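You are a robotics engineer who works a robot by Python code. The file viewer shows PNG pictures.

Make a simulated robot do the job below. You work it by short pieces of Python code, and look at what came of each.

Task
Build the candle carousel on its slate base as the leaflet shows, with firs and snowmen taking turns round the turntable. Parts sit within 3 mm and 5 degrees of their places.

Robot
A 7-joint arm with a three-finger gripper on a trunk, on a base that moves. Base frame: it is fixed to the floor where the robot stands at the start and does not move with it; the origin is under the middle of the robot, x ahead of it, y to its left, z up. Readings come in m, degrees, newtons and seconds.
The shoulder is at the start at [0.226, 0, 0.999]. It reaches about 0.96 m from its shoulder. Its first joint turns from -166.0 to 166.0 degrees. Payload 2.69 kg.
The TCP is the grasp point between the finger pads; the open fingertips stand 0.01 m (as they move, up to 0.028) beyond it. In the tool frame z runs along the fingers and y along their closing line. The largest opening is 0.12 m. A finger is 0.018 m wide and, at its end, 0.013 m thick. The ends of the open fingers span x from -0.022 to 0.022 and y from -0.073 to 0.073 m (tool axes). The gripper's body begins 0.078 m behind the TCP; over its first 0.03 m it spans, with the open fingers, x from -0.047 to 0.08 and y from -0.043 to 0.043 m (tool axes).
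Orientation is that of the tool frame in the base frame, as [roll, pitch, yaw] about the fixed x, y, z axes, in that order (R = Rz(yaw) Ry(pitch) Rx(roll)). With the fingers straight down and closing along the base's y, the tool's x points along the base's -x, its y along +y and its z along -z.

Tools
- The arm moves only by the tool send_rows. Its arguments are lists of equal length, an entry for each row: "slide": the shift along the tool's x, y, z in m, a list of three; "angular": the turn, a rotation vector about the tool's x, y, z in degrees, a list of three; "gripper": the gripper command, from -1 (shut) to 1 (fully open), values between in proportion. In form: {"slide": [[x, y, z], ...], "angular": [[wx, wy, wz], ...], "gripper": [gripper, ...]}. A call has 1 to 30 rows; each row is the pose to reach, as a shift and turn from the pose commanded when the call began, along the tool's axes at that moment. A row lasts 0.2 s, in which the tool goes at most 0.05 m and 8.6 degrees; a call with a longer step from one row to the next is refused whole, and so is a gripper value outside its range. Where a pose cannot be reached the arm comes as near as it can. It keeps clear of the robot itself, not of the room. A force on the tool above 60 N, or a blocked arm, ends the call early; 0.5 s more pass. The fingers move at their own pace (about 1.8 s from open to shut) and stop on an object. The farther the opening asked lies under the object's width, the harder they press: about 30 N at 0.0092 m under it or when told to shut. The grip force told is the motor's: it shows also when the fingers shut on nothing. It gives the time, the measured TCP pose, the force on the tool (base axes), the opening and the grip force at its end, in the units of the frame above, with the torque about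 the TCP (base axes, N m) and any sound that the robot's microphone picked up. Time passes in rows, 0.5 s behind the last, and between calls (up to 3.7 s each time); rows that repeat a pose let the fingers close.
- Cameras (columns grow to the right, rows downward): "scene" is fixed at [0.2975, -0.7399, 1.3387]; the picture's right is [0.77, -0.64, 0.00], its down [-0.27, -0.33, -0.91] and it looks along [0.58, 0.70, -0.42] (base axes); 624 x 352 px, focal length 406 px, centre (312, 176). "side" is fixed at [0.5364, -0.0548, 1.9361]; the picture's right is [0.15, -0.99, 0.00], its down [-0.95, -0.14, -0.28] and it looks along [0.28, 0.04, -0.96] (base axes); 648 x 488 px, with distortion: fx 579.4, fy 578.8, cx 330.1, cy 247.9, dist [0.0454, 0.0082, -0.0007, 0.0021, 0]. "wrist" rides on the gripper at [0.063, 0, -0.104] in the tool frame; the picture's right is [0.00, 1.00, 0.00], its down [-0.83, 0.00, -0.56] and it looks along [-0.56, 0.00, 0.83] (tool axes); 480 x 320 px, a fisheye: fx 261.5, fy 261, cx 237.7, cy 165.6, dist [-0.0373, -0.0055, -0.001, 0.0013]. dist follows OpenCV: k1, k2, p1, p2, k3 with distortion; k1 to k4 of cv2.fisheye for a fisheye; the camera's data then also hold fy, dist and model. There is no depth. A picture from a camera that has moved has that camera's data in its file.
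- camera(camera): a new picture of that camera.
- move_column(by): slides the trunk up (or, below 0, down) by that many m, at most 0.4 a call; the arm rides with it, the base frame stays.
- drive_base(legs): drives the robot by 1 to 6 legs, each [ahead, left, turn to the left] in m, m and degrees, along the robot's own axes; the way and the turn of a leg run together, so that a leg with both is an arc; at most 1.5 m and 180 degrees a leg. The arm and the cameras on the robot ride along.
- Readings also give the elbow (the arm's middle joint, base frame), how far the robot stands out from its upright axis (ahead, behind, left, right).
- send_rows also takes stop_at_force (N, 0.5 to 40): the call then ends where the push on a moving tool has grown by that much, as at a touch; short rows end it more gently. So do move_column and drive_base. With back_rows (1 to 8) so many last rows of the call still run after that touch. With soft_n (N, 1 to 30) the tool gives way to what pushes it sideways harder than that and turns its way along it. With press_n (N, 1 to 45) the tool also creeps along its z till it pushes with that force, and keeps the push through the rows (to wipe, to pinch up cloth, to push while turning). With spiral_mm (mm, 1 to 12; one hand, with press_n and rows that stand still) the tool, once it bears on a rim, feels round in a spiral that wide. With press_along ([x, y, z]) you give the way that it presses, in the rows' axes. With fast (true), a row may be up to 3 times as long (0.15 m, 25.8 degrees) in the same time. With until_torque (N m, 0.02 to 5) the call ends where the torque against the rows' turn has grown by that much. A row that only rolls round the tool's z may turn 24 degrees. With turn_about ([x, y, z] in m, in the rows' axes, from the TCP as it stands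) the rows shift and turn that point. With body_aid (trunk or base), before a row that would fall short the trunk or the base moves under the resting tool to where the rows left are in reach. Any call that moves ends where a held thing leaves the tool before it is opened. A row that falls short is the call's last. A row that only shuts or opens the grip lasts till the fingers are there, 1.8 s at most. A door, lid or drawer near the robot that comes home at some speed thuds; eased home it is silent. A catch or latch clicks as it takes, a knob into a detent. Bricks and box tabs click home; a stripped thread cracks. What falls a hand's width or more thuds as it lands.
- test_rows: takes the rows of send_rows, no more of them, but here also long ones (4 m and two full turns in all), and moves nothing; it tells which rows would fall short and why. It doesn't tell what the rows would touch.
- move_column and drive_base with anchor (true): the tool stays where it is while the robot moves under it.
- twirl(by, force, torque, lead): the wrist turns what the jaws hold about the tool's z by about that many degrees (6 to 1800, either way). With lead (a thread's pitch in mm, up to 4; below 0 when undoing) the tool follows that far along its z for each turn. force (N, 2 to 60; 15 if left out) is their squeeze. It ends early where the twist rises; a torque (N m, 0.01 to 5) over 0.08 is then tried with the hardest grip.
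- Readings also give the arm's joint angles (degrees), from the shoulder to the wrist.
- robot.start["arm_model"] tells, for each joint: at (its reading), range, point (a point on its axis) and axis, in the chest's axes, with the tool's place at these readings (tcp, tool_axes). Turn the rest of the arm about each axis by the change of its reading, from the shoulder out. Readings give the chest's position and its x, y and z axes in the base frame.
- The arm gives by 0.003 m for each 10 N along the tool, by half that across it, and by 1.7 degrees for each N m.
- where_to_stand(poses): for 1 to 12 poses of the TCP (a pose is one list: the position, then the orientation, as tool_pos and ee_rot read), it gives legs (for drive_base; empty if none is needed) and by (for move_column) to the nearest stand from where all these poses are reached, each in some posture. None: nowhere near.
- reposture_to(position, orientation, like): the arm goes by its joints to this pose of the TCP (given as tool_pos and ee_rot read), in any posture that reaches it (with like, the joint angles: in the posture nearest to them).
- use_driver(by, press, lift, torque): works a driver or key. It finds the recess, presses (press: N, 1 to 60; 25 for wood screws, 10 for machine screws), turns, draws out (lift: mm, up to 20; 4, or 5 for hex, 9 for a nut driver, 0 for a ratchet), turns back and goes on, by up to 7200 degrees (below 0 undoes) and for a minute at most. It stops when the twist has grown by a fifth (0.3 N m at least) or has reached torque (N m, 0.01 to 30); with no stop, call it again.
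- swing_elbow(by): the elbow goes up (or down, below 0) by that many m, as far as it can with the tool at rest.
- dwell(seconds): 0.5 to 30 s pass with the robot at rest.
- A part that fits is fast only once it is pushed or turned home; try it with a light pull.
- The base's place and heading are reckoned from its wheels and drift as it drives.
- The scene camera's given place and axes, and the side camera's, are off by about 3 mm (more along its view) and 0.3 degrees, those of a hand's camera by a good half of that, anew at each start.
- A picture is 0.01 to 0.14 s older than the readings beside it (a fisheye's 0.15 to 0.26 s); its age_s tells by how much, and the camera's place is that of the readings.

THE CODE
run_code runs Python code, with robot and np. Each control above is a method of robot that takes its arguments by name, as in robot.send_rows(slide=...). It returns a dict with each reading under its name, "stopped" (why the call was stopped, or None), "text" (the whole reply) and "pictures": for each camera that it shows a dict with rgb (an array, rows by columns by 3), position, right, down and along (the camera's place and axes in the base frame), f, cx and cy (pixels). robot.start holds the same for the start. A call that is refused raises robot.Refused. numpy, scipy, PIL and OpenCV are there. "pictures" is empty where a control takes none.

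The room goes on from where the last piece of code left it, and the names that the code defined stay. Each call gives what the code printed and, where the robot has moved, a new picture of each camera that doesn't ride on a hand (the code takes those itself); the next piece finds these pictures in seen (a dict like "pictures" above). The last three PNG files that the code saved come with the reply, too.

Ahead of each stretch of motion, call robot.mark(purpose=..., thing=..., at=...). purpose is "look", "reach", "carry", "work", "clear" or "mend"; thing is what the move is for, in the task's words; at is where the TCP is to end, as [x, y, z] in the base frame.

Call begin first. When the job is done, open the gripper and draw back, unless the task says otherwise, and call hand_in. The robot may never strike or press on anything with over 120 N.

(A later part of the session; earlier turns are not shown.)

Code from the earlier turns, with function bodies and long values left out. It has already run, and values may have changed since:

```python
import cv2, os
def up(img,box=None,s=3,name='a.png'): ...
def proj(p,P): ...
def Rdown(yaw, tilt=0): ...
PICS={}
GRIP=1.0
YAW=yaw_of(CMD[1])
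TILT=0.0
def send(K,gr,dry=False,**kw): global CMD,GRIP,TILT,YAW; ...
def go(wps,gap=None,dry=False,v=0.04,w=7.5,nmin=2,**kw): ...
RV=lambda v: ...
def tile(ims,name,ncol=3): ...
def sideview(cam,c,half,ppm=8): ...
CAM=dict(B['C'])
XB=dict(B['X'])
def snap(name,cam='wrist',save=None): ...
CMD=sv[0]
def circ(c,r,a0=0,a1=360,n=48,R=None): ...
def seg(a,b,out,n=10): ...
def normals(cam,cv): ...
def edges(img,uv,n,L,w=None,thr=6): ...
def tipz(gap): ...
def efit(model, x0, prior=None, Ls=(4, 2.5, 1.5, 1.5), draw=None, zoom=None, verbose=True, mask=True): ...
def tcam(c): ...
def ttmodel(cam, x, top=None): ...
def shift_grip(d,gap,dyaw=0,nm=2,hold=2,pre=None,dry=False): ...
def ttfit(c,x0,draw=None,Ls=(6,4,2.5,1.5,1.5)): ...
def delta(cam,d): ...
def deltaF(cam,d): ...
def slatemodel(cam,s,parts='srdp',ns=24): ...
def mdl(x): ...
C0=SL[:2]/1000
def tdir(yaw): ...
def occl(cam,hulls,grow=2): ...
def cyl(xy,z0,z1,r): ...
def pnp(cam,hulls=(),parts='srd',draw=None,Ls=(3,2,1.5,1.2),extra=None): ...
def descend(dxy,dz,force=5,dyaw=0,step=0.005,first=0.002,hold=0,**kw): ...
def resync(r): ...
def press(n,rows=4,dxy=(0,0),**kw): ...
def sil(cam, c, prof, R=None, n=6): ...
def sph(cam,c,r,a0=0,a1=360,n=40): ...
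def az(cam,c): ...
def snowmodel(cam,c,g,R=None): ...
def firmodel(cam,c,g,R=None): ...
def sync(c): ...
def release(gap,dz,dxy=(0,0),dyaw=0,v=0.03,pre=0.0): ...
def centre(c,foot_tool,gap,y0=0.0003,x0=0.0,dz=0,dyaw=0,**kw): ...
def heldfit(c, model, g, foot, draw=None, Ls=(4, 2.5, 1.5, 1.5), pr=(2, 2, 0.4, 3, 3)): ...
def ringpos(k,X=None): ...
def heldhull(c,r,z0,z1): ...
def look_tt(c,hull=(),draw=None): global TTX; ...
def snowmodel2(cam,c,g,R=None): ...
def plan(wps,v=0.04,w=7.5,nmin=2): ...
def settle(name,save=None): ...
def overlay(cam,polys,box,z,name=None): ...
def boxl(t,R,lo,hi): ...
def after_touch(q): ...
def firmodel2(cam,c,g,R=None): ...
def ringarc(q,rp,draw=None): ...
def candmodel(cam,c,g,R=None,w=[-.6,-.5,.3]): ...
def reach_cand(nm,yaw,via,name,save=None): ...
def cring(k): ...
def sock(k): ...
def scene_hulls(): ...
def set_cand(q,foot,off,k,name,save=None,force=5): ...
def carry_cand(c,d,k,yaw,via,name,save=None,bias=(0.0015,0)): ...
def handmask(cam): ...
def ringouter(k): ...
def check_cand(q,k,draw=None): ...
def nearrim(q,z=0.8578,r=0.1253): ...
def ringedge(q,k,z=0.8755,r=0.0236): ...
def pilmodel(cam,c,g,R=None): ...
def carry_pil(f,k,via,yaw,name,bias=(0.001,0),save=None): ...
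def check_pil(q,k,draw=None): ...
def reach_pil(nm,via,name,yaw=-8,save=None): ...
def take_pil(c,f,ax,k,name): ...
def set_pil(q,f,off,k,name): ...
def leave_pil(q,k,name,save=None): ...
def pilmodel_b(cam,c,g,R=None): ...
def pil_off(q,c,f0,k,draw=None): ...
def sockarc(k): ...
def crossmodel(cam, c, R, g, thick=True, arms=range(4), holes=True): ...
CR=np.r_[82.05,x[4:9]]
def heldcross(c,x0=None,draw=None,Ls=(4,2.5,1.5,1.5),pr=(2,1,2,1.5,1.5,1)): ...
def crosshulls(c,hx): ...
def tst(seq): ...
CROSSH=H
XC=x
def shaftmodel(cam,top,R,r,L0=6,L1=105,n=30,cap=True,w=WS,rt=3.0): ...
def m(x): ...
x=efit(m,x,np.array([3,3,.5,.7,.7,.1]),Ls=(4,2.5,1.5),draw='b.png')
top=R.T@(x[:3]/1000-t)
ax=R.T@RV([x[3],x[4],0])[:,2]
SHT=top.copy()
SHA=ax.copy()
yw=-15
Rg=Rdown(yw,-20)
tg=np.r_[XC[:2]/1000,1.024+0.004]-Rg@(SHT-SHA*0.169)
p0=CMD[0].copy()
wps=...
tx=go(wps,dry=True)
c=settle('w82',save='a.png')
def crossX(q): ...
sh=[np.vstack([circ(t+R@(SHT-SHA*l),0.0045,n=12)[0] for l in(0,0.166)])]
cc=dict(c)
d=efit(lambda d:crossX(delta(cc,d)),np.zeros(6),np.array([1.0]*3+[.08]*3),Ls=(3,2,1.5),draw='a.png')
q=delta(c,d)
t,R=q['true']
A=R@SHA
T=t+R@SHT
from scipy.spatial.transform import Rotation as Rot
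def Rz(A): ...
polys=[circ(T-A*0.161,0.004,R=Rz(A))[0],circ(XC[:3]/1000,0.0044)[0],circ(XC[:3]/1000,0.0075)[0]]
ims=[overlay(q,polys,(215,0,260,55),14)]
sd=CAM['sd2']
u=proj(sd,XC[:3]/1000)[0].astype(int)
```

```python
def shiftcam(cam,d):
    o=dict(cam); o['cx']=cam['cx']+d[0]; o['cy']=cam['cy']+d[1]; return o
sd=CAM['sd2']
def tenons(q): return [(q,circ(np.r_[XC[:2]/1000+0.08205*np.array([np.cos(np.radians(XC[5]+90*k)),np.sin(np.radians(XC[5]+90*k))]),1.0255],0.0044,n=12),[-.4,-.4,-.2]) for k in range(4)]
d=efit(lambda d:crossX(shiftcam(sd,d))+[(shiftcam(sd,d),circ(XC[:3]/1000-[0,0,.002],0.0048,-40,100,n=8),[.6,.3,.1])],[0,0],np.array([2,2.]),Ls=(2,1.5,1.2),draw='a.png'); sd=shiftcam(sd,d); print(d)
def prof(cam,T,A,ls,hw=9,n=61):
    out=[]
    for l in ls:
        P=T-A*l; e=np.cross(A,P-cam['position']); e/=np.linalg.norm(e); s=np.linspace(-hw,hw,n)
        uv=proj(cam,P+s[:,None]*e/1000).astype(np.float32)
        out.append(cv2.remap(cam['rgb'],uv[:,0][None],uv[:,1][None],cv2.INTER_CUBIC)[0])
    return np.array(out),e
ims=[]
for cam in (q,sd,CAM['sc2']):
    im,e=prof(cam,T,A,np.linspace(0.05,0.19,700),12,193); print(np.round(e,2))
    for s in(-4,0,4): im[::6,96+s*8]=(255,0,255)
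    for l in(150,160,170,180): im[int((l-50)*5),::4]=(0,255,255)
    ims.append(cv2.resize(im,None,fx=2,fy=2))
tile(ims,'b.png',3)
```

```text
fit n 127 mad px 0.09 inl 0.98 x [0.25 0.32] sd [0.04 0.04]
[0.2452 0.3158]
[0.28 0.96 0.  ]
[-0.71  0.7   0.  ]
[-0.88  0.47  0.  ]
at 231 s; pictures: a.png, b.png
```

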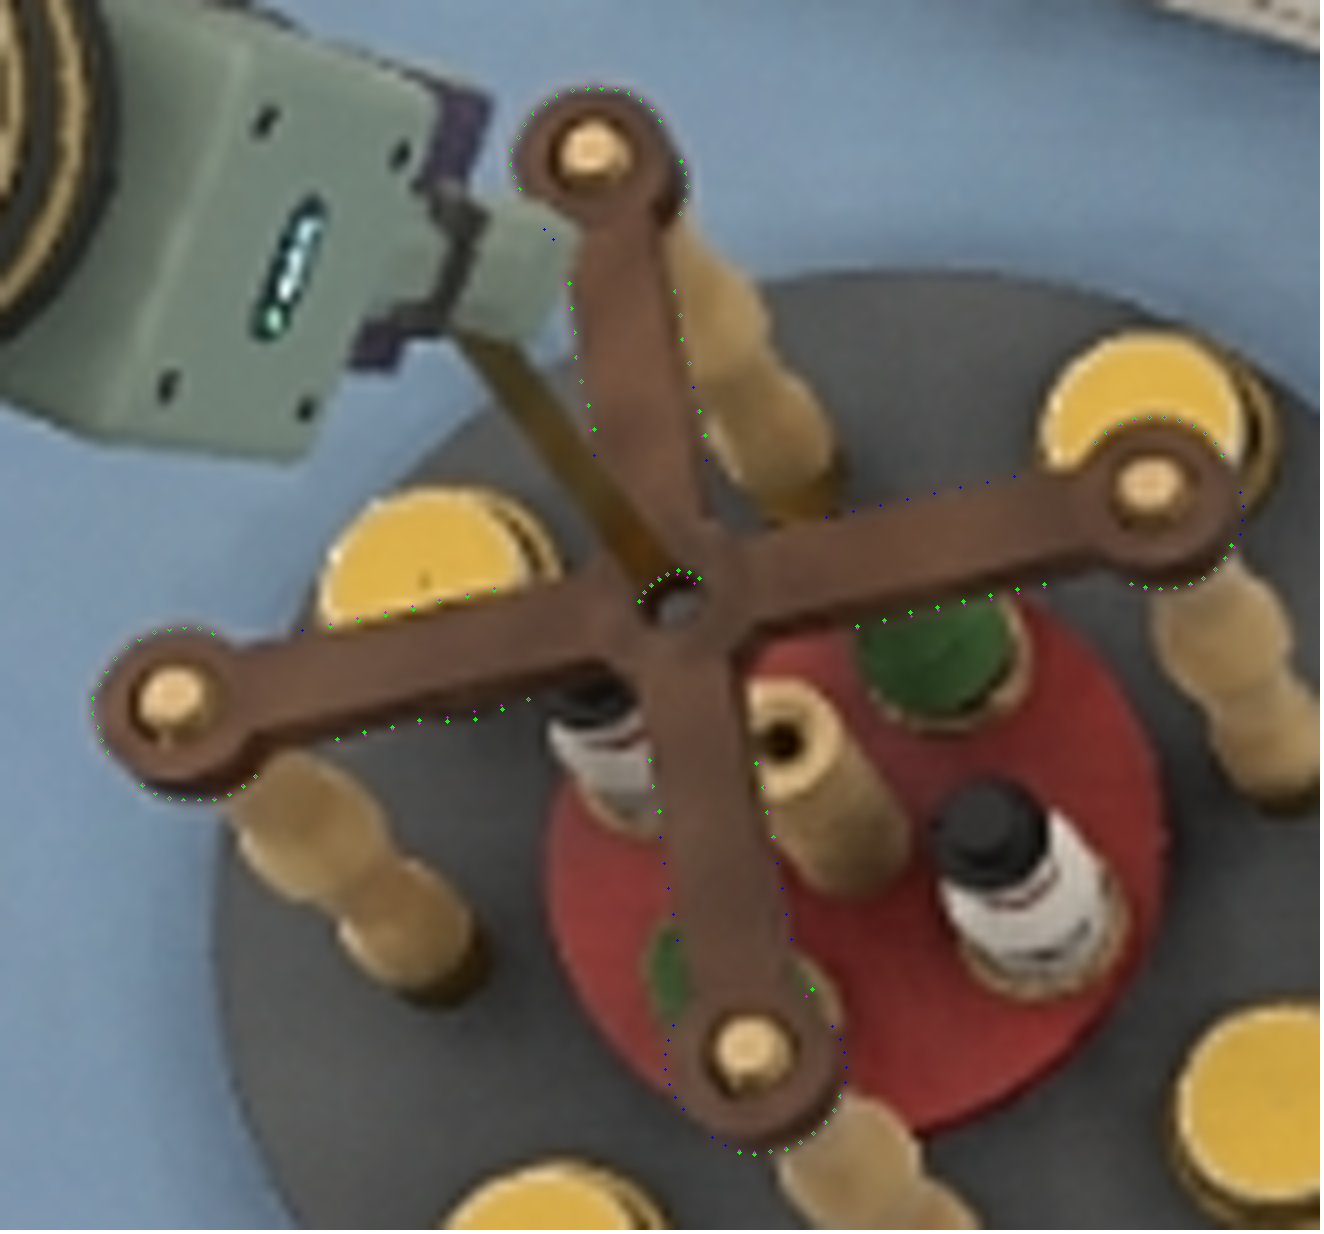

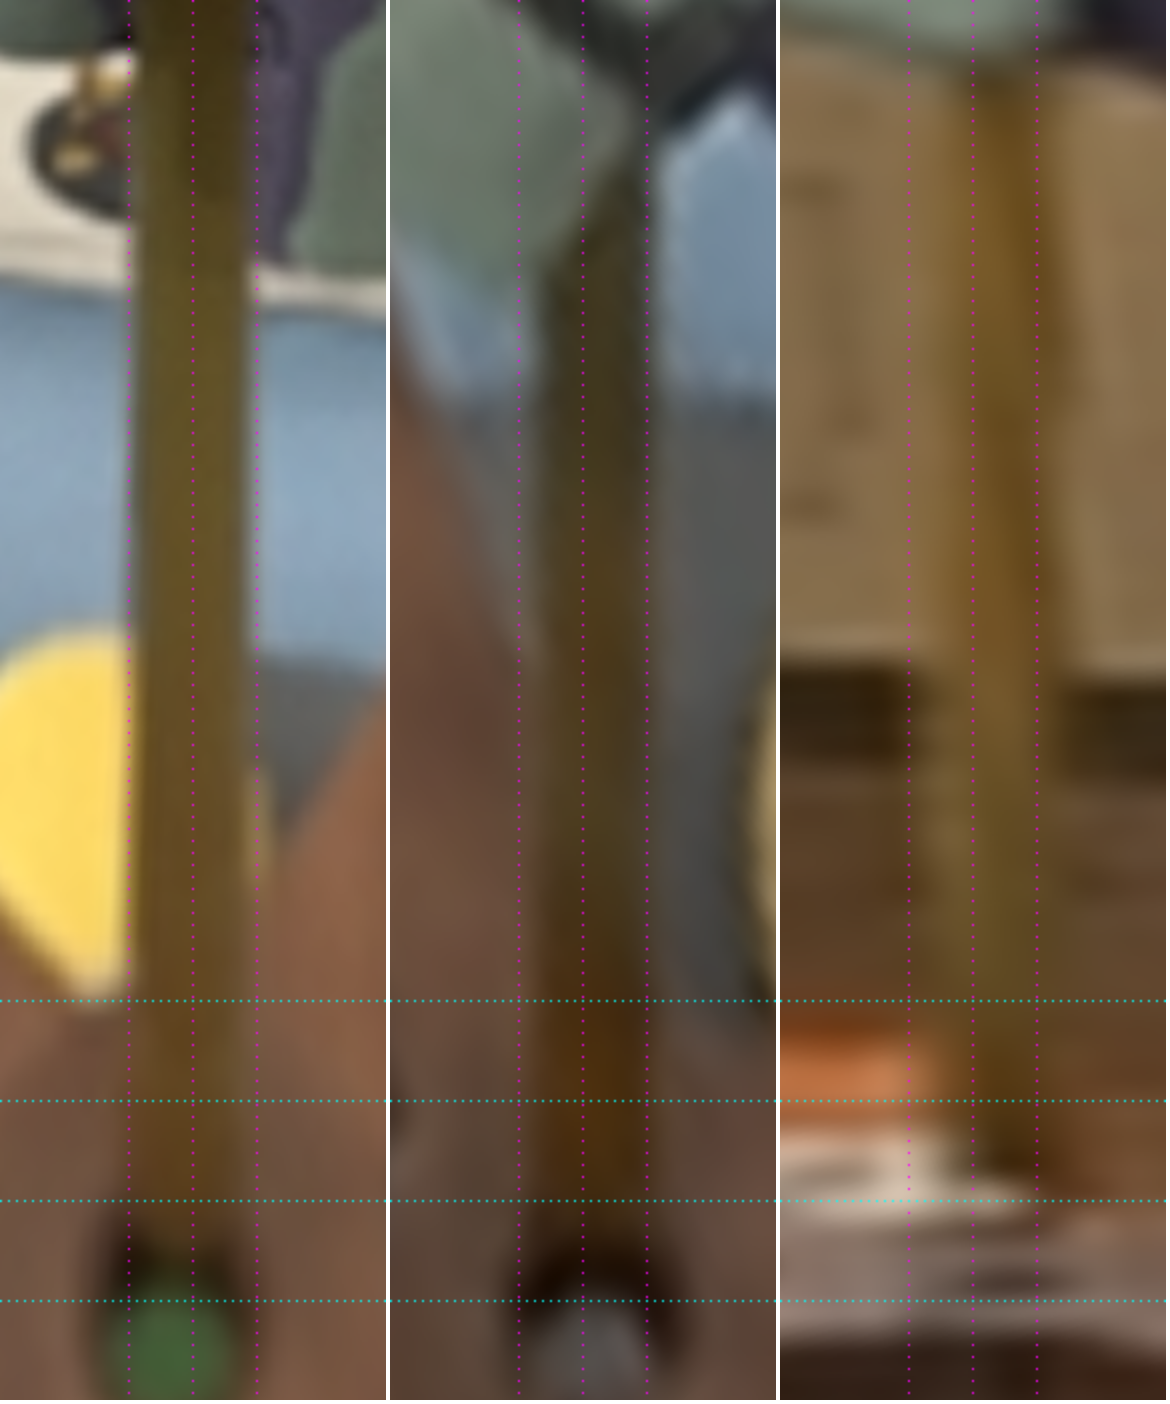

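```python
SHT=SHT+R.T@np.array([-0.0012,0,0])
sync(q); p=CMD[0]+[-0.0001,-0.0006,0]
zs=np.r_[np.arange(2,15,3),np.arange(19,80,5),np.arange(82,113,3)]/1000; print(len(zs))
K=np.array([np.r_[p-[0,0,z],YAW,TILT] for z in zs])
r=send(K,[GRIP]*len(K),stop_at_force=5); resync(r)
c=snap('w83',save='a.png'); t,R=c['true']; print('top',t+R@SHT,'tip',t+R@(SHT-SHA*0.167))
```

```text
29
t 236.7 stop stopped in row 28: the force on the tool changed by as much as was asked; the commanded pose now lies on the row's line, as far along as the tool got p [0.8334, 0.2564, 1.0702] rot [179.9, 20.1, 164.9] F [-0.5, 0.9, -0.3] M [0.05, -0.02, -0.01] gap 0.008 gf 29.3 q [-61.5, 100.4, 61.6, 92.2, -104.3, -97.4, 3.7] chest z 1.0368
    joints allow a turn about the tool's z of: [170.0, -180.0] | stopped in row 28: the force on the tool changed by as much as was asked; the commanded pose now lies on the row's line, as far along as the tool got
    meas-cmd mm [-0.4 -1.6  6.4] deg [ 0.06 -0.12 -0.07]
     w83 est-cmd mm [-0.  -1.   0.1] deg [ 0.02 -0.07 -0.07]
top [0.8364 0.2557 1.0944] tip [0.8367 0.2562 0.9274]
at 237 s; pictures: scene, side, a.png
```

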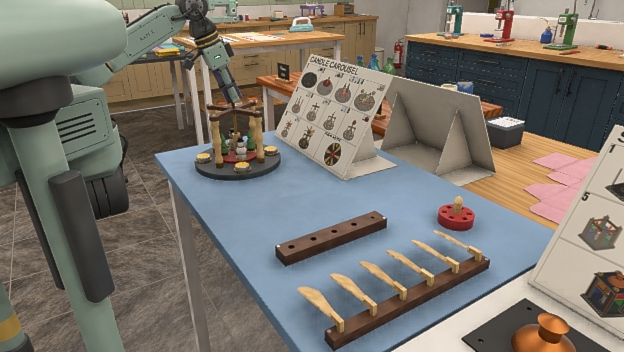

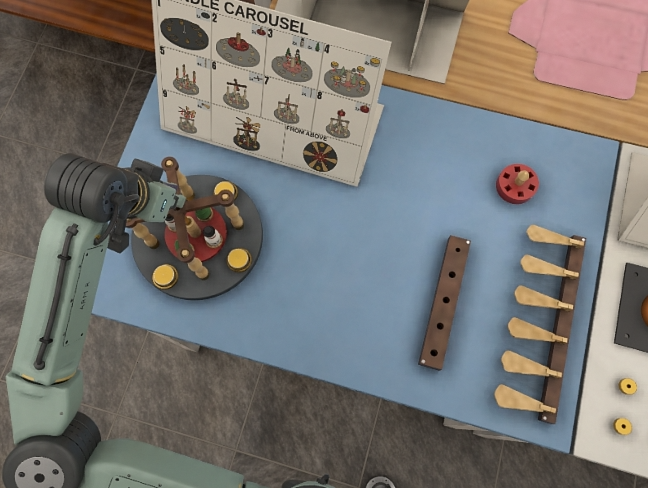

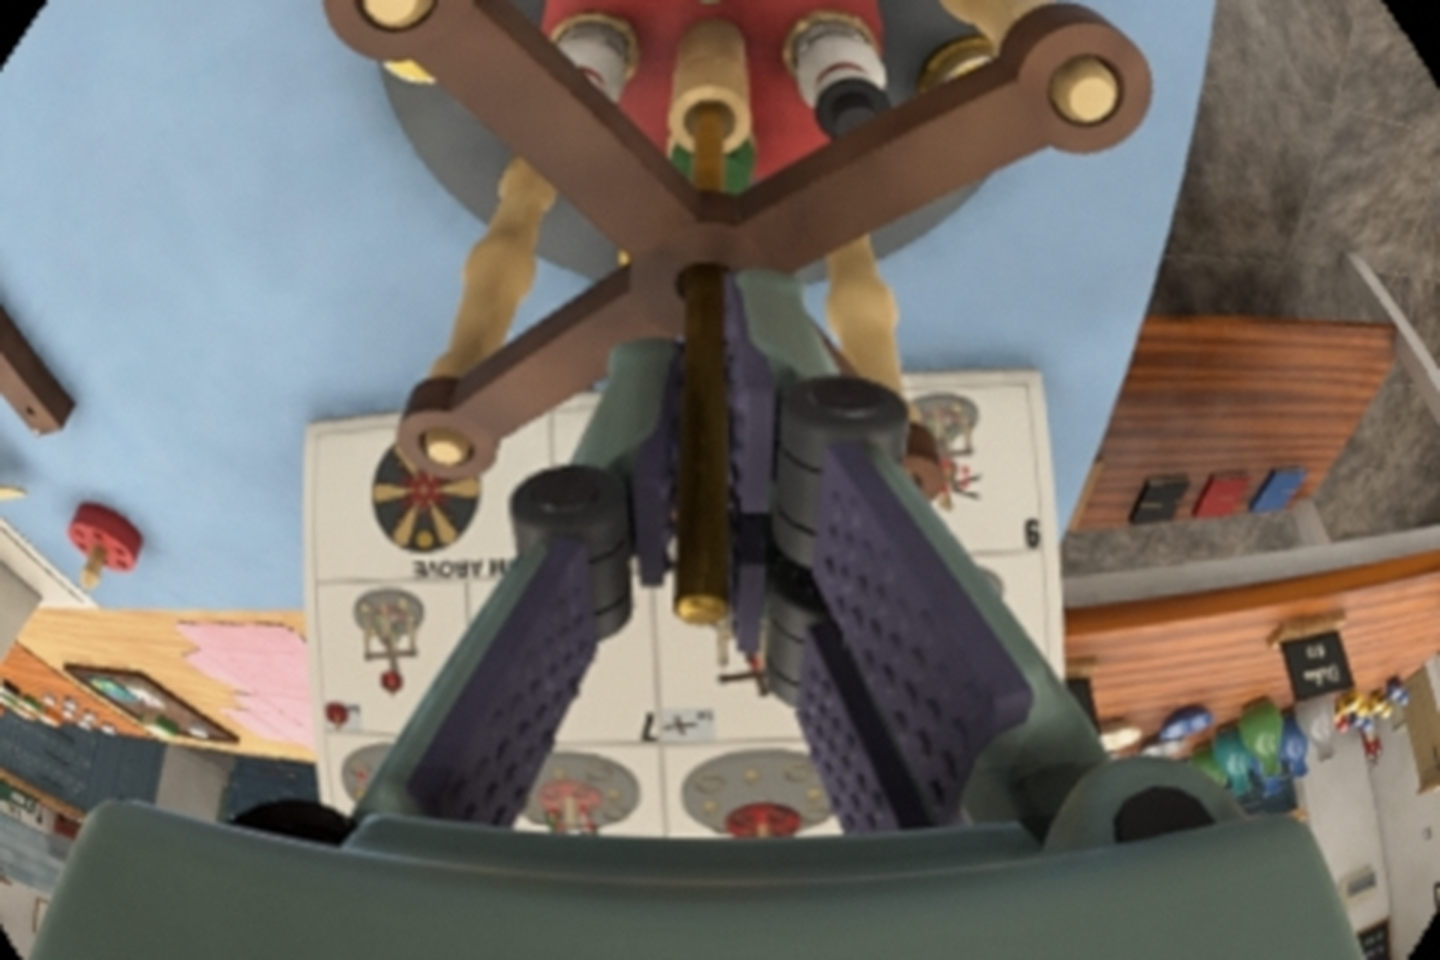

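```python
print(XB['pintop'],XB['pinbase'])
# leaflet plane from its corners
A0=np.array([0.987,-0.035,0.86]); A1=np.array([1.053,0.382,0.86])
P7=np.array([1.075,0.20,0.99])
L=[]
for n,cam in CAM.items():
    if n[0]=='w':
        u=proj(cam,P7)[0]; D=np.linalg.norm(cam['position']-P7)
        if 20<u[0]<460 and 10<u[1]<255 and handmask(cam)[int(u[1]),int(u[0])]==0: L.append((round(D,3),n,np.round(u)))
print(sorted(L,key=lambda a:a[0])[:14])
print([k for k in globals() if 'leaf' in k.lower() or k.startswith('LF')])
```

```text
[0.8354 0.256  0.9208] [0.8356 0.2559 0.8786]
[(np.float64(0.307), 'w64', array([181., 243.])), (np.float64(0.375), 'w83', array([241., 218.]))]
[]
at 237 s; pictures: none, as the robot has not moved
```

```python
robot.mark(purpose='work',thing='shaft',at=list(np.round(CMD[0],3)))
z0=c['true'][0][2]
r=press(13,rows=5,press_along=[0.342,0,0.940])
c2=snap('w84',save='a.png'); t,R=c2['true']; print('top',t+R@SHT)
a=PICS['w83']['rgb'][170:230,205:265]; b=PICS['w84']['rgb'][170:230,205:265]
tile([cv2.resize(i,None,fx=10,fy=10,interpolation=cv2.INTER_CUBIC) for i in(a,b)],'b.png',2)
```

```text
t 237.8 stop None p [0.8328, 0.2559, 1.0706] rot [179.8, 20.3, 164.9] F [0.1, -0.7, 11.4] M [0.04, -0.02, -0.01] gap 0.008 gf 29.7 q [-61.7, 100.1, 61.4, 92.5, -104.0, -97.2, 3.7] chest z 1.0368
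    mean force: [-0.03, 0.2, 9.32] | joints allow a turn about the tool's z of: [170.0, -180.0]
    meas-cmd mm [-1.  -2.1  0.4] deg [ 0.1  -0.34 -0.03]
    sank mm -0.4
     w84 est-cmd mm [-0.7 -1.7  0.7] deg [ 0.07 -0.36 -0.02]
top [0.8356 0.255  1.0951]
at 238 s; pictures: scene, side, a.png, b.png
```

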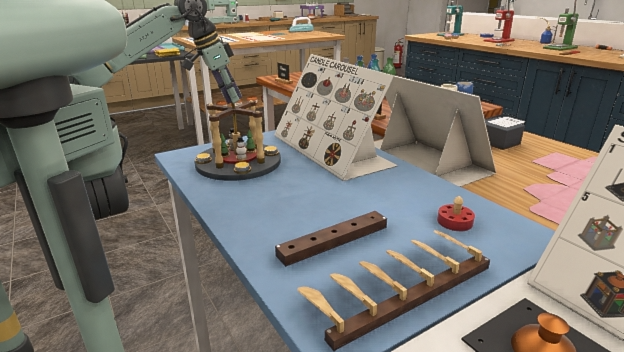

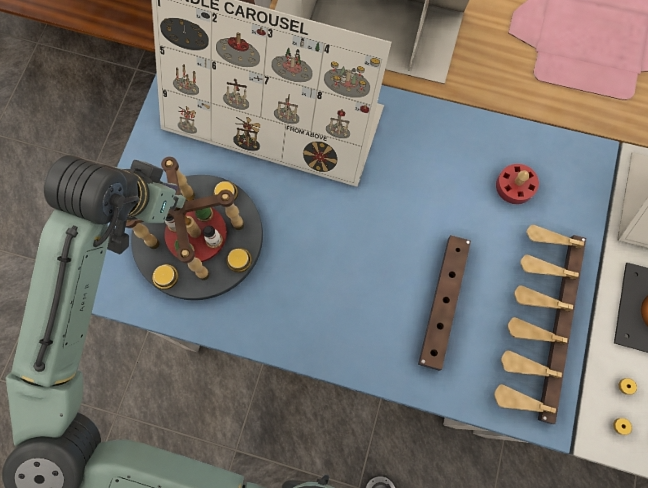

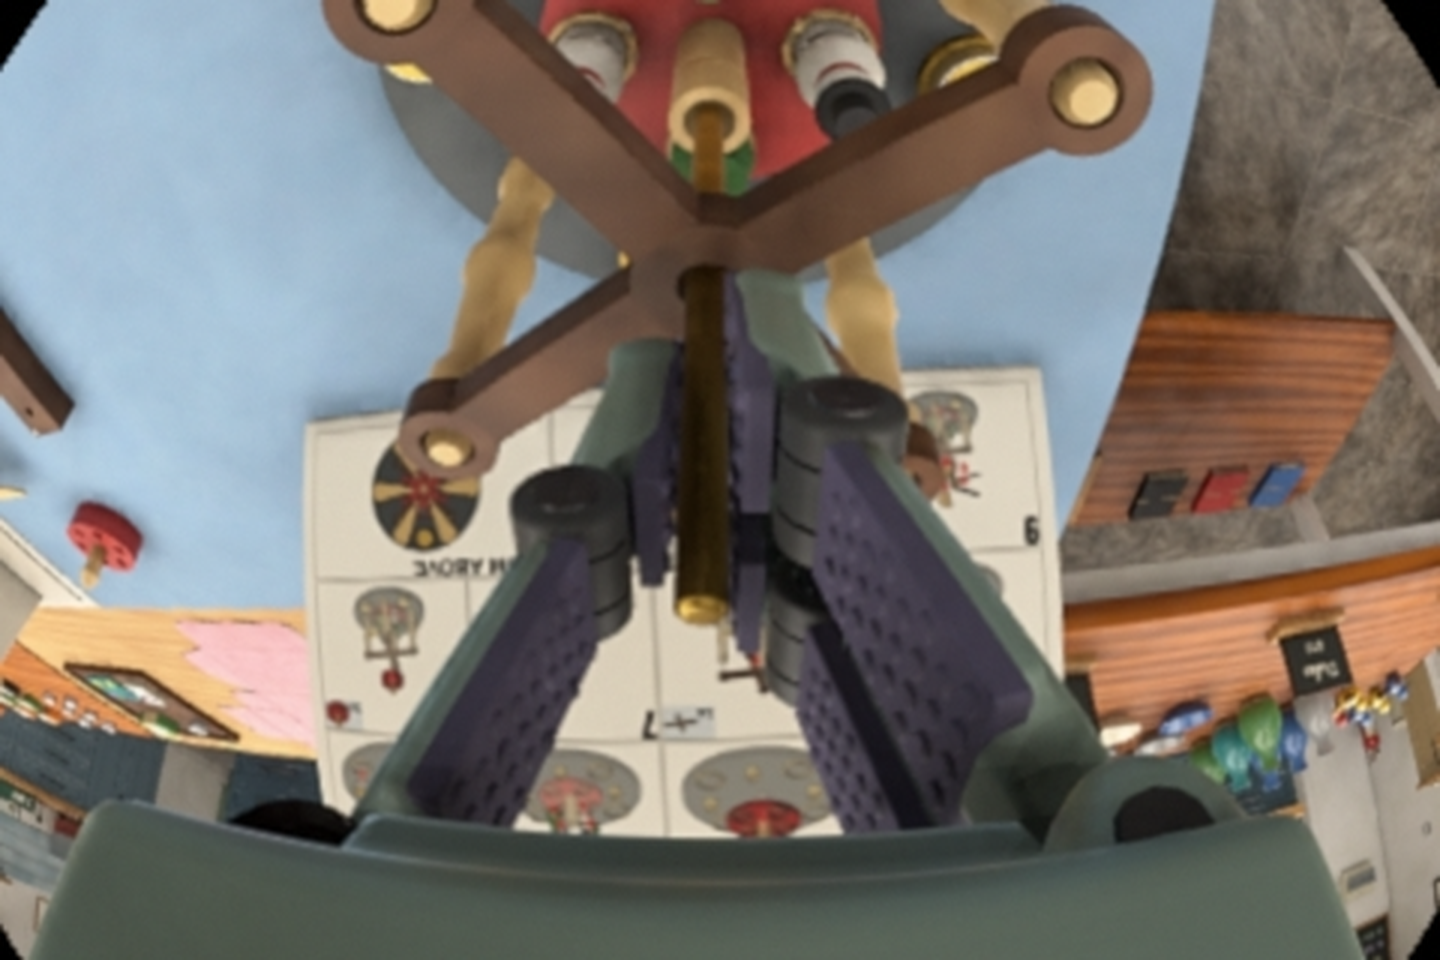

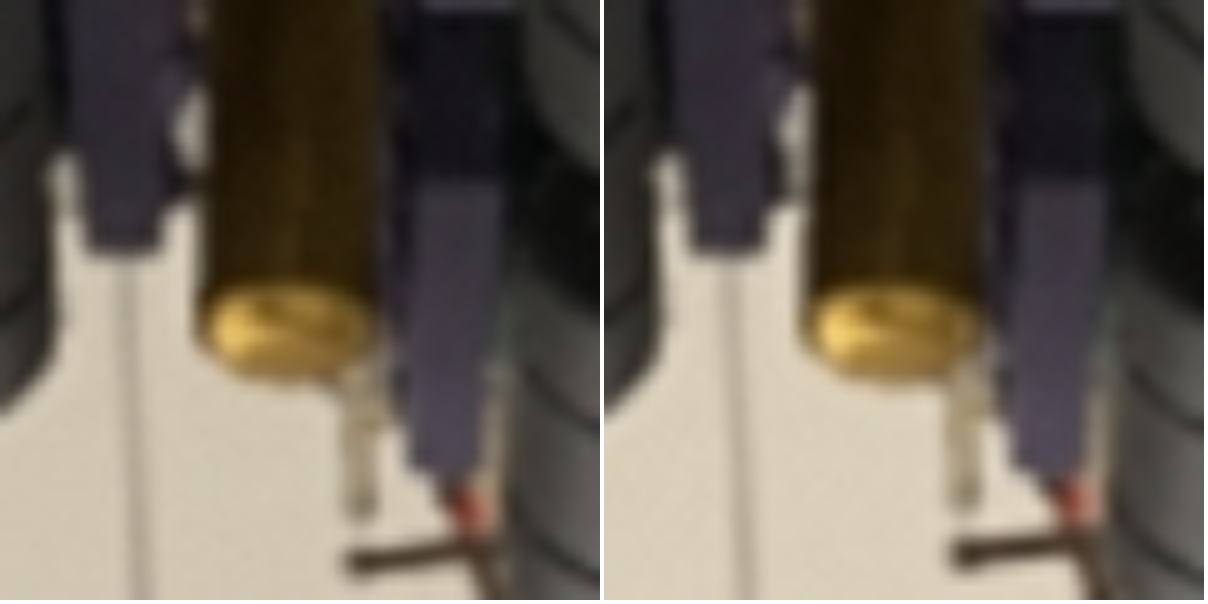

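```python
CMD[0]=np.r_[c2['true'][0][:2],c2['true'][0][2]-0.0055]
robot.mark(purpose='clear',thing='shaft',at=list(np.round(CMD[0]+[-0.008,0,0.085],3)))
release(0.036,0.085,dxy=(-0.008,0.002),pre=0.005)
c=settle('w85',save='a.png'); snap('sd3','side'); snap('sc3','scene')
ims=[sideview(n,[1.0345,-0.344,0.89],(48,48),ppm=5) for n in ['w70','w45','w85','sc3','sd3','w74']]
tile(ims,'b.png',3)
```

```text
t 239.9 stop None p [0.8256, 0.259, 1.1495] rot [-180.0, 20.0, 164.9] F [-0.4, -0.3, 0.2] M [0.03, 0.04, -0.01] gap 0.0355 gf 0.1 q [-59.0, 107.3, 56.9, 82.6, -108.3, -103.9, 6.0] chest z 1.0366
    joints allow a turn about the tool's z of: [160.0, -180.0]
    meas-cmd mm [ 0.5  0.8 -0.9] deg [-0.   0.  -0.1]
    rest F [-0.04, -0.12, 0.25] gap 0.0355
     w85 est-cmd mm [-0.1  1.6 -1.2] deg [-0.01  0.03 -0.  ]
at 240 s; pictures: scene, side, a.png, b.png
```

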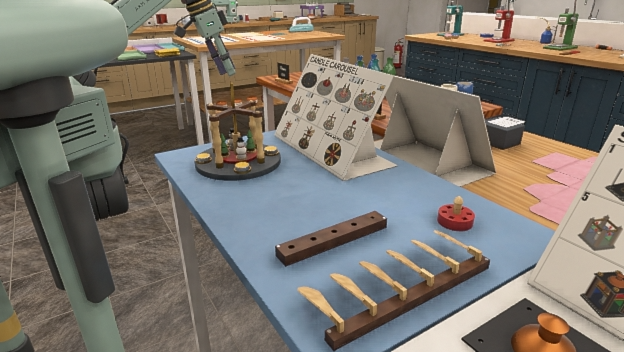

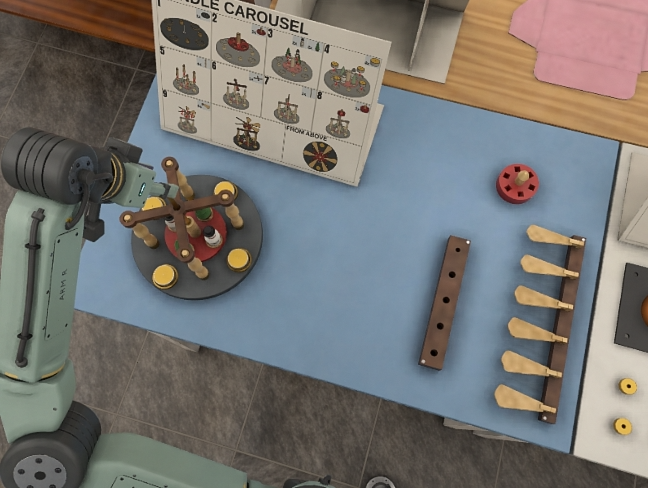

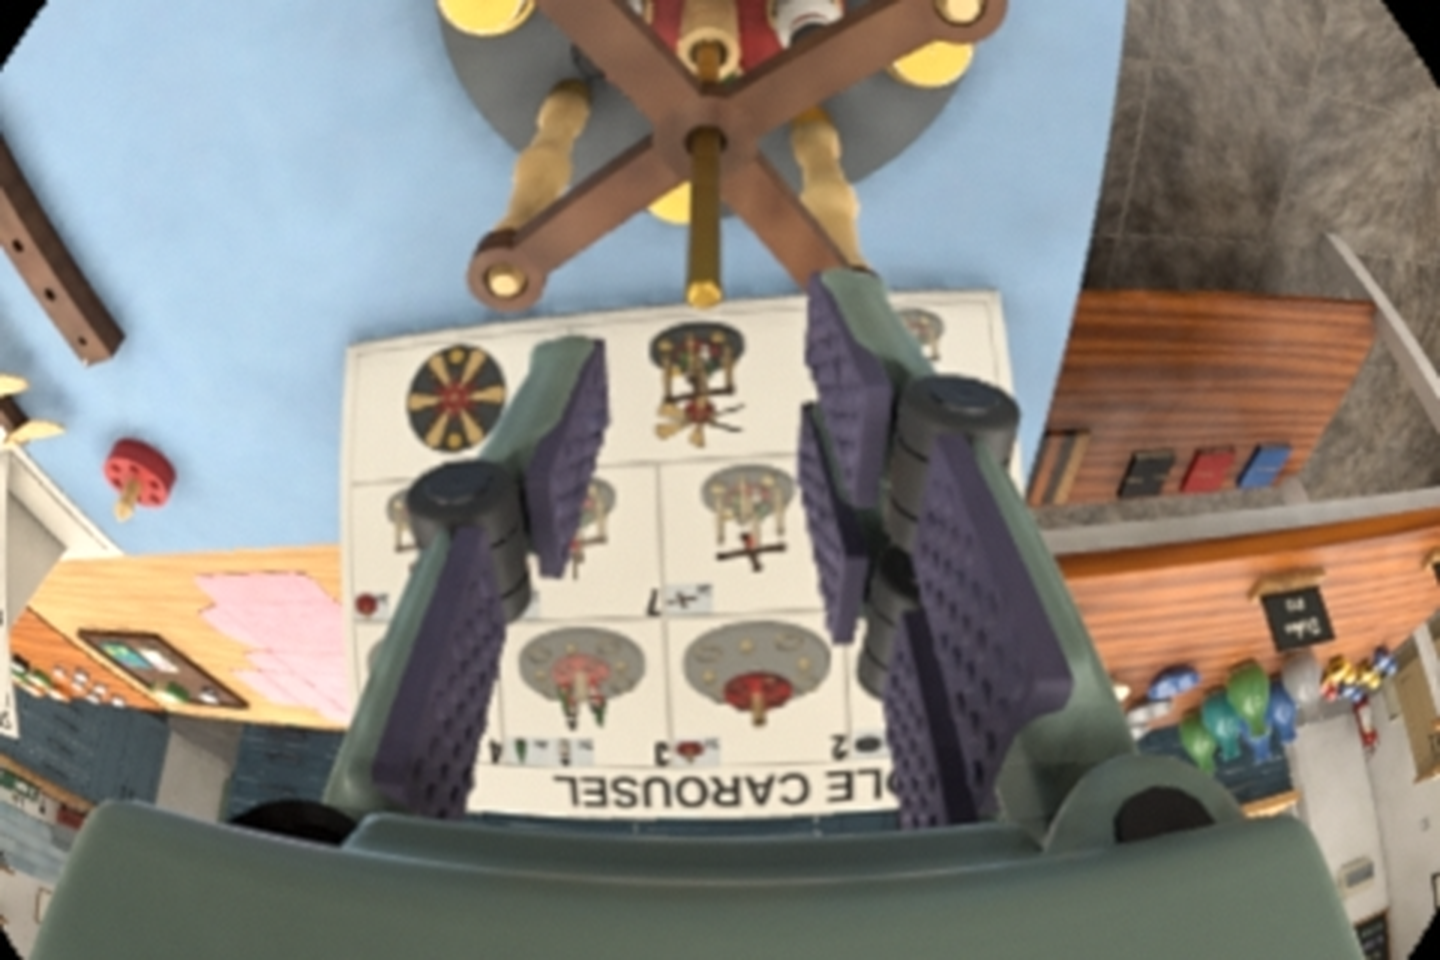

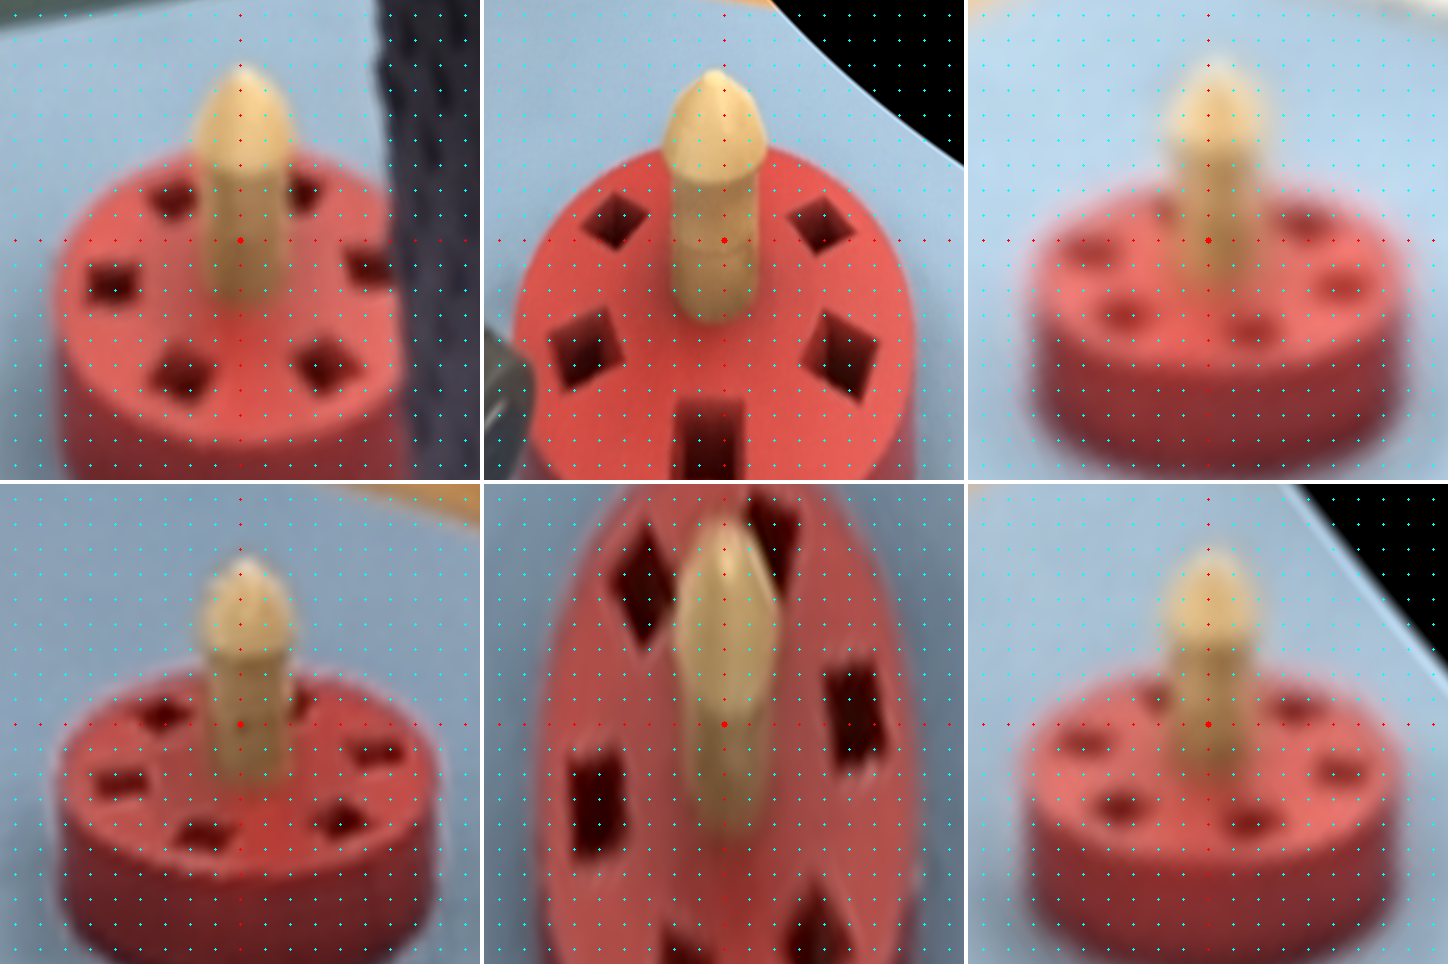

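```python
def hubmodel(cam,c,R,g,holes=range(6),rim=True,bottom=True,wb=(-.4,.3,.6)):
    # c: centre of top face; R col 0 points at hole 0
    r,rh,ha,th=np.array(g[:4])/1000; o=[]; Z=R[:,2]; cp=cam['position']
    if rim:
        P,N=circ(c,r,n=72,R=R); fr=((cp-P)*N).sum(1)/np.linalg.norm(cp-P,axis=1)
        a=np.degrees(np.arctan2((c-cp)@R[:,1],(c-cp)@R[:,0])); D=np.hypot((c-cp)@R[:,1],(c-cp)@R[:,0]); hw=np.degrees(np.arccos(min(1,r/D)))
        o.append((cam,circ(c,r,a-180+hw+4,a+180-hw-4,n=44,R=R),list(wb)))
        if hw>20:
            o.append((cam,circ(c,r,a+180-hw+15,a+180+hw-15,n=14,R=R),[-.7,-.2,-.1],0.5))
            if bottom: o.append((cam,circ(c-Z*th,r,a+180-hw+8,a+180+hw-8,n=18,R=R),list(wb),0.7))
    for k in holes:
        e=R@np.array([np.cos(k*np.pi/3),np.sin(k*np.pi/3),0]); n=np.cross(Z,e); E=c+rh*e
        for u,v in((e,n),(n,-e),(-e,-n),(-n,e)):
            o.append((cam,seg(E+u*ha-v*ha*.6,E+u*ha+v*ha*.6,u,n=4),[.8,.15,.05],0.8))
    return o
def fin(c): return [np.vstack([circ(c+[0,0,z],r,n=16)[0] for z,r in((0,.009),(.028,.0105),(.042,.002))])]
cams=[]
for n in ['w70','w45','sd3','w74']:
    k=dict(CAM[n]); k['occ']=occl(k,fin(np.array([1.034,-0.344,0.882])),1); cams.append(k)
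def m(x):
    o=[]
    for i,k in enumerate(cams): o+=hubmodel(shiftcam(k,x[7+2*i:9+2*i]),x[:3]/1000,RV([0,0,x[3]]),np.r_[x[4:7],x[2]-857.8])
    return o
xh=efit(m,np.r_[1034,-343.8,882,13.5,38,26,5,np.zeros(8)],np.r_[2,2,2,3,1,1,1,np.ones(8)*.7],draw='a.png',Ls=(3,2,1.5,1.5))
HB=np.r_[xh[4:7],xh[2]-857.8]; print(HB)
# cross and shaft now
c=CAM['w85']; sh=[cyl(C0,1.02,1.096,0.005)]
q=pnp(c,scene_hulls()+CROSSH+sh); k=dict(q); k['occ']=occl(q,sh,1)
XC=efit(lambda x:crossmodel(k,x[:3]/1000,RV([0,0,x[3]]),CR,holes=False),np.r_[XC[:3],XC[5]],np.array([1,1,.3,.5]),Ls=(3,2,1.5)); XC=np.r_[XC[:3],0,0,XC[3]]; print('cross off',XC[:2]-C0*1000)
sd=CAM['sd3']; d=efit(lambda d:crossX(shiftcam(sd,d)),[0,0],np.array([2,2.]),Ls=(2,1.5,1.2)); sd=shiftcam(sd,d)
T=np.r_[C0,1.0945]; A=np.array([0,0,1.]); ims=[]
for cam in (q,sd,CAM['sc3']):
    im,e=prof(cam,T,A,np.linspace(-0.02,0.08,500),12,193); print(np.round(e,2))
    for s in(-4,0,4): im[::6,96+s*8]=(255,0,255)
    im[100,::4]=(0,255,255); ims.append(cv2.resize(im,None,fx=2,fy=2))
tile(ims,'b.png',3); CAM['w85']=q
```

```text
fit n 531 mad px 0.1 inl 1.0 x [1033.06 -343.    881.9    10.37   37.94   26.13    5.45   -1.2     0.94   -0.66    1.72    0.94   -0.55   -0.41    0.58] sd [0.27 0.25 0.14 0.1  0.07 0.05 0.03 0.19 0.14 0.33 0.35 0.14 0.14 0.09 0.11]
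[37.9395 26.1284  5.4459 24.0985]
   fit n 14 mad px 0.03 inl 1.0 x [ 0.09  1.21 -0.14  0.05 -0.    0.  ] sd [0.66 0.48 0.62 0.07 0.07 0.08]
   true-cmd mm [ 0.01  2.85 -1.3 ] deg [0.04 0.03 0.  ]
   fit n 72 mad px 0.32 inl 0.97 x [ 835.71  257.06 1024.26   21.9 ] sd [0.13 0.09 0.2  0.05]
cross off [-0.4206  0.5312]
   fit n 117 mad px 0.12 inl 0.98 x [0.3  0.35] sd [0.05 0.04]
[ 0.29  0.96 -0.  ]
[-0.71  0.7   0.  ]
[-0.88  0.47  0.  ]
at 240 s; pictures: a.png, b.png
```

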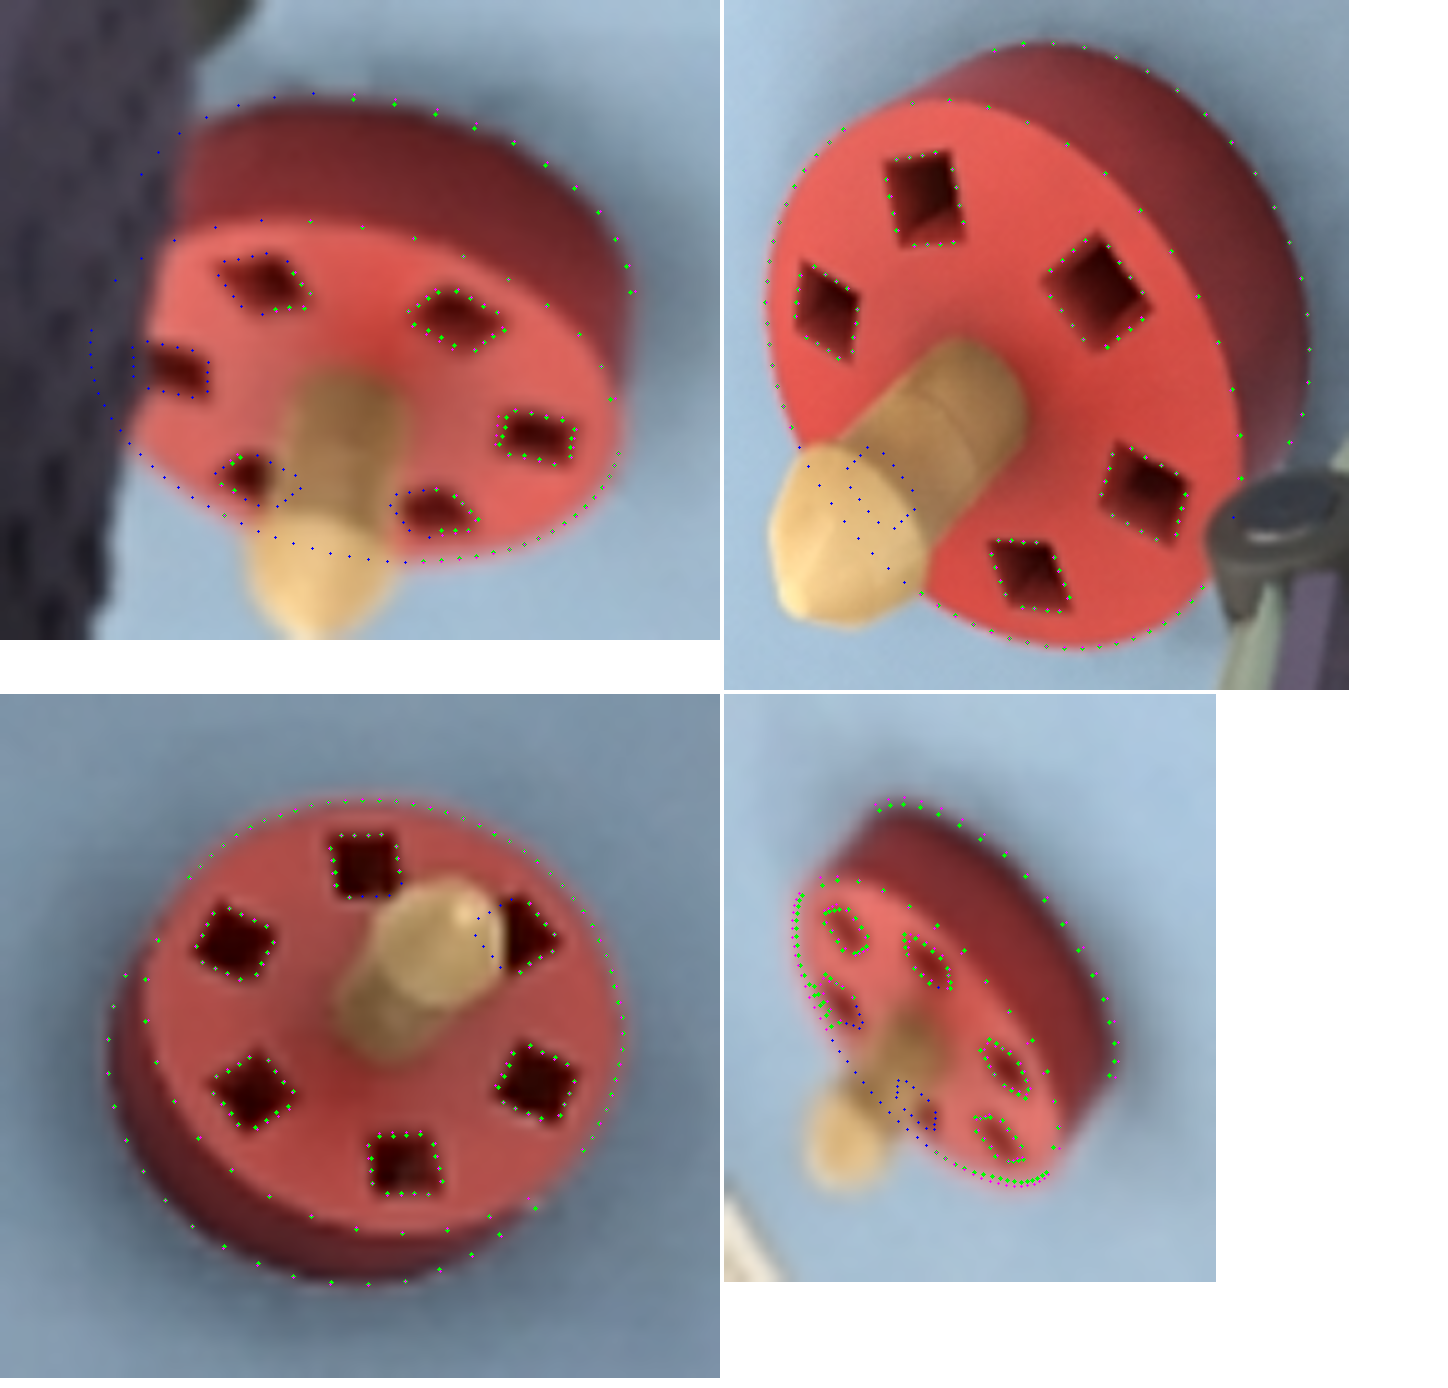

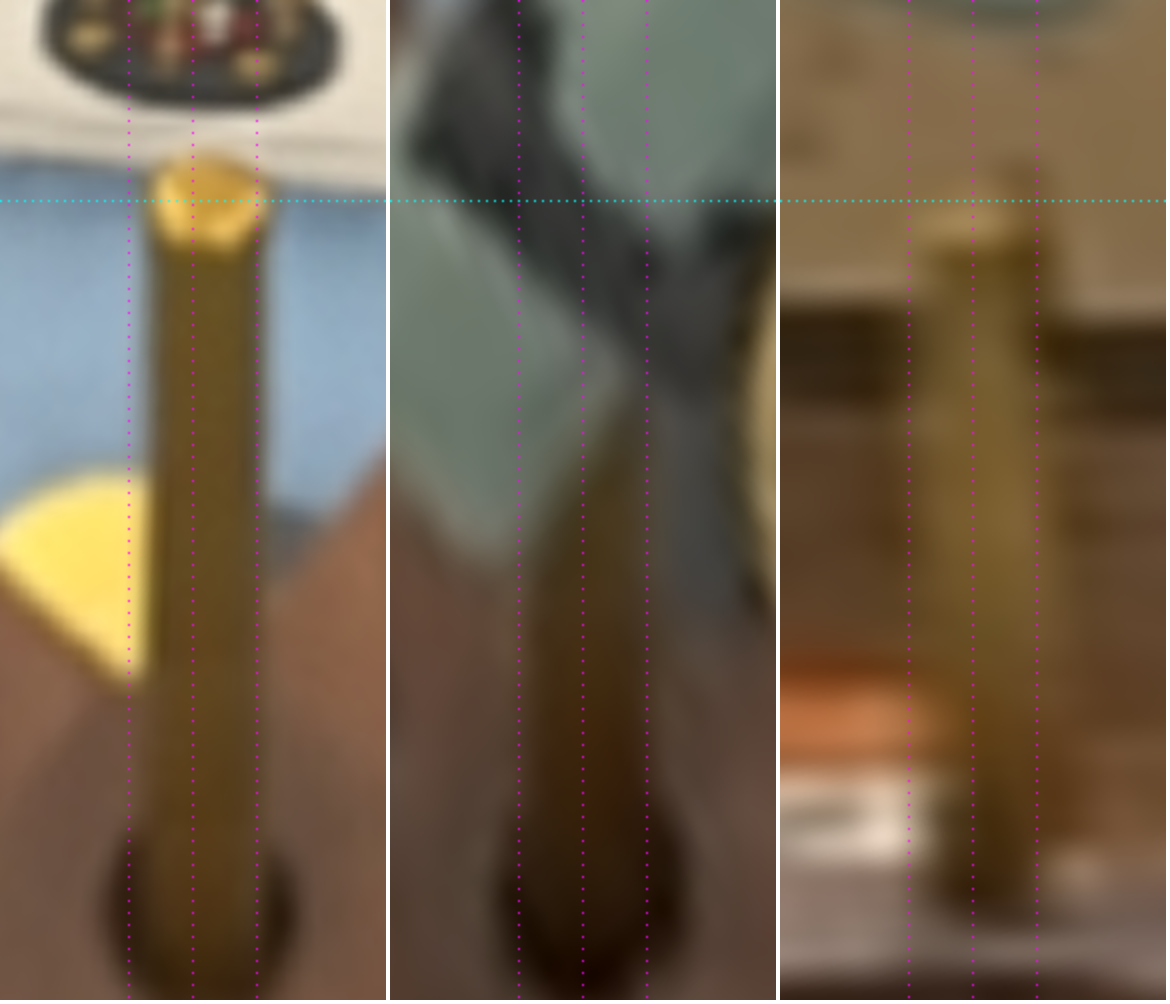

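```python
print([ (g,round(tipz(g),4)) for g in (0.076,0.09,0.096)])
ph_=np.array([1.0335,-0.3435]); yw,tl=-22,-8; Rg=Rdown(yw,tl)
tgh=np.r_[ph_,0.872]-Rg@np.array([0,0.00035,0.012]); print(tgh)
robot.mark(purpose='reach',thing='hub',at=list(np.round(tgh,3)))
hov=tgh+[0,0,0.026]
wps=[([0.85,0.12,1.14],-17,-17),([0.97,-0.24,1.02],yw,-10),(hov+[-0.006,0.003,0.045],yw,tl),(hov,yw,tl)]
tx=go(wps,gap=0.096,dry=True); print(tx); assert 'every' in tx
go(wps,gap=0.096); c=settle('w86',save='a.png'); snap('sd4','side'); snap('sc4','scene')
k=dict(c); k['occ']=occl(c,fin(np.r_[ph_,0.882]),1)
x=efit(lambda x:hubmodel(k,x[:3]/1000,RV([0,0,x[3]]),HB),np.r_[ph_*1000,882,10.4],np.array([3,3,1.5,2]),Ls=(6,4,2.5,1.5),draw='b.png')
t,R=c['true']; print('hub mid in tool',R.T@(x[:3]/1000-[0,0,0.010]-t)*1000)
```

```text
[(0.076, 0.0231), (0.09, 0.0189), (0.096, 0.0171)]
[ 1.0318 -0.3432  0.8839]
every row is in reach
t 245.0 stop None p [1.0311, -0.3434, 0.9074] rot [-179.9, 8.0, 157.7] F [0.8, 0.2, -0.6] M [0.0, 0.03, 0.0] gap 0.0958 gf 0.1 q [25.1, 100.7, 92.3, 50.4, -96.0, -87.9, -27.8] chest z 1.0378
    joints allow a turn about the tool's z of: [200.0, -140.0]
    meas-cmd mm [-0.7 -0.2 -2.5] deg [-0.09  0.04 -0.31]
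    rest F [-0.3, 0.34, -0.08] gap 0.0958
     w86 est-cmd mm [-1.6  0.1 -1.8] deg [-0.1   0.04 -0.19]
   fit n 150 mad px 0.15 inl 0.99 x [1033.01 -344.35  882.95   10.32] sd [0.05 0.03 0.08 0.09]
hub mid in tool [ 1.8918 -0.0205 35.1809]
at 245 s; pictures: scene, side, a.png, b.png
```

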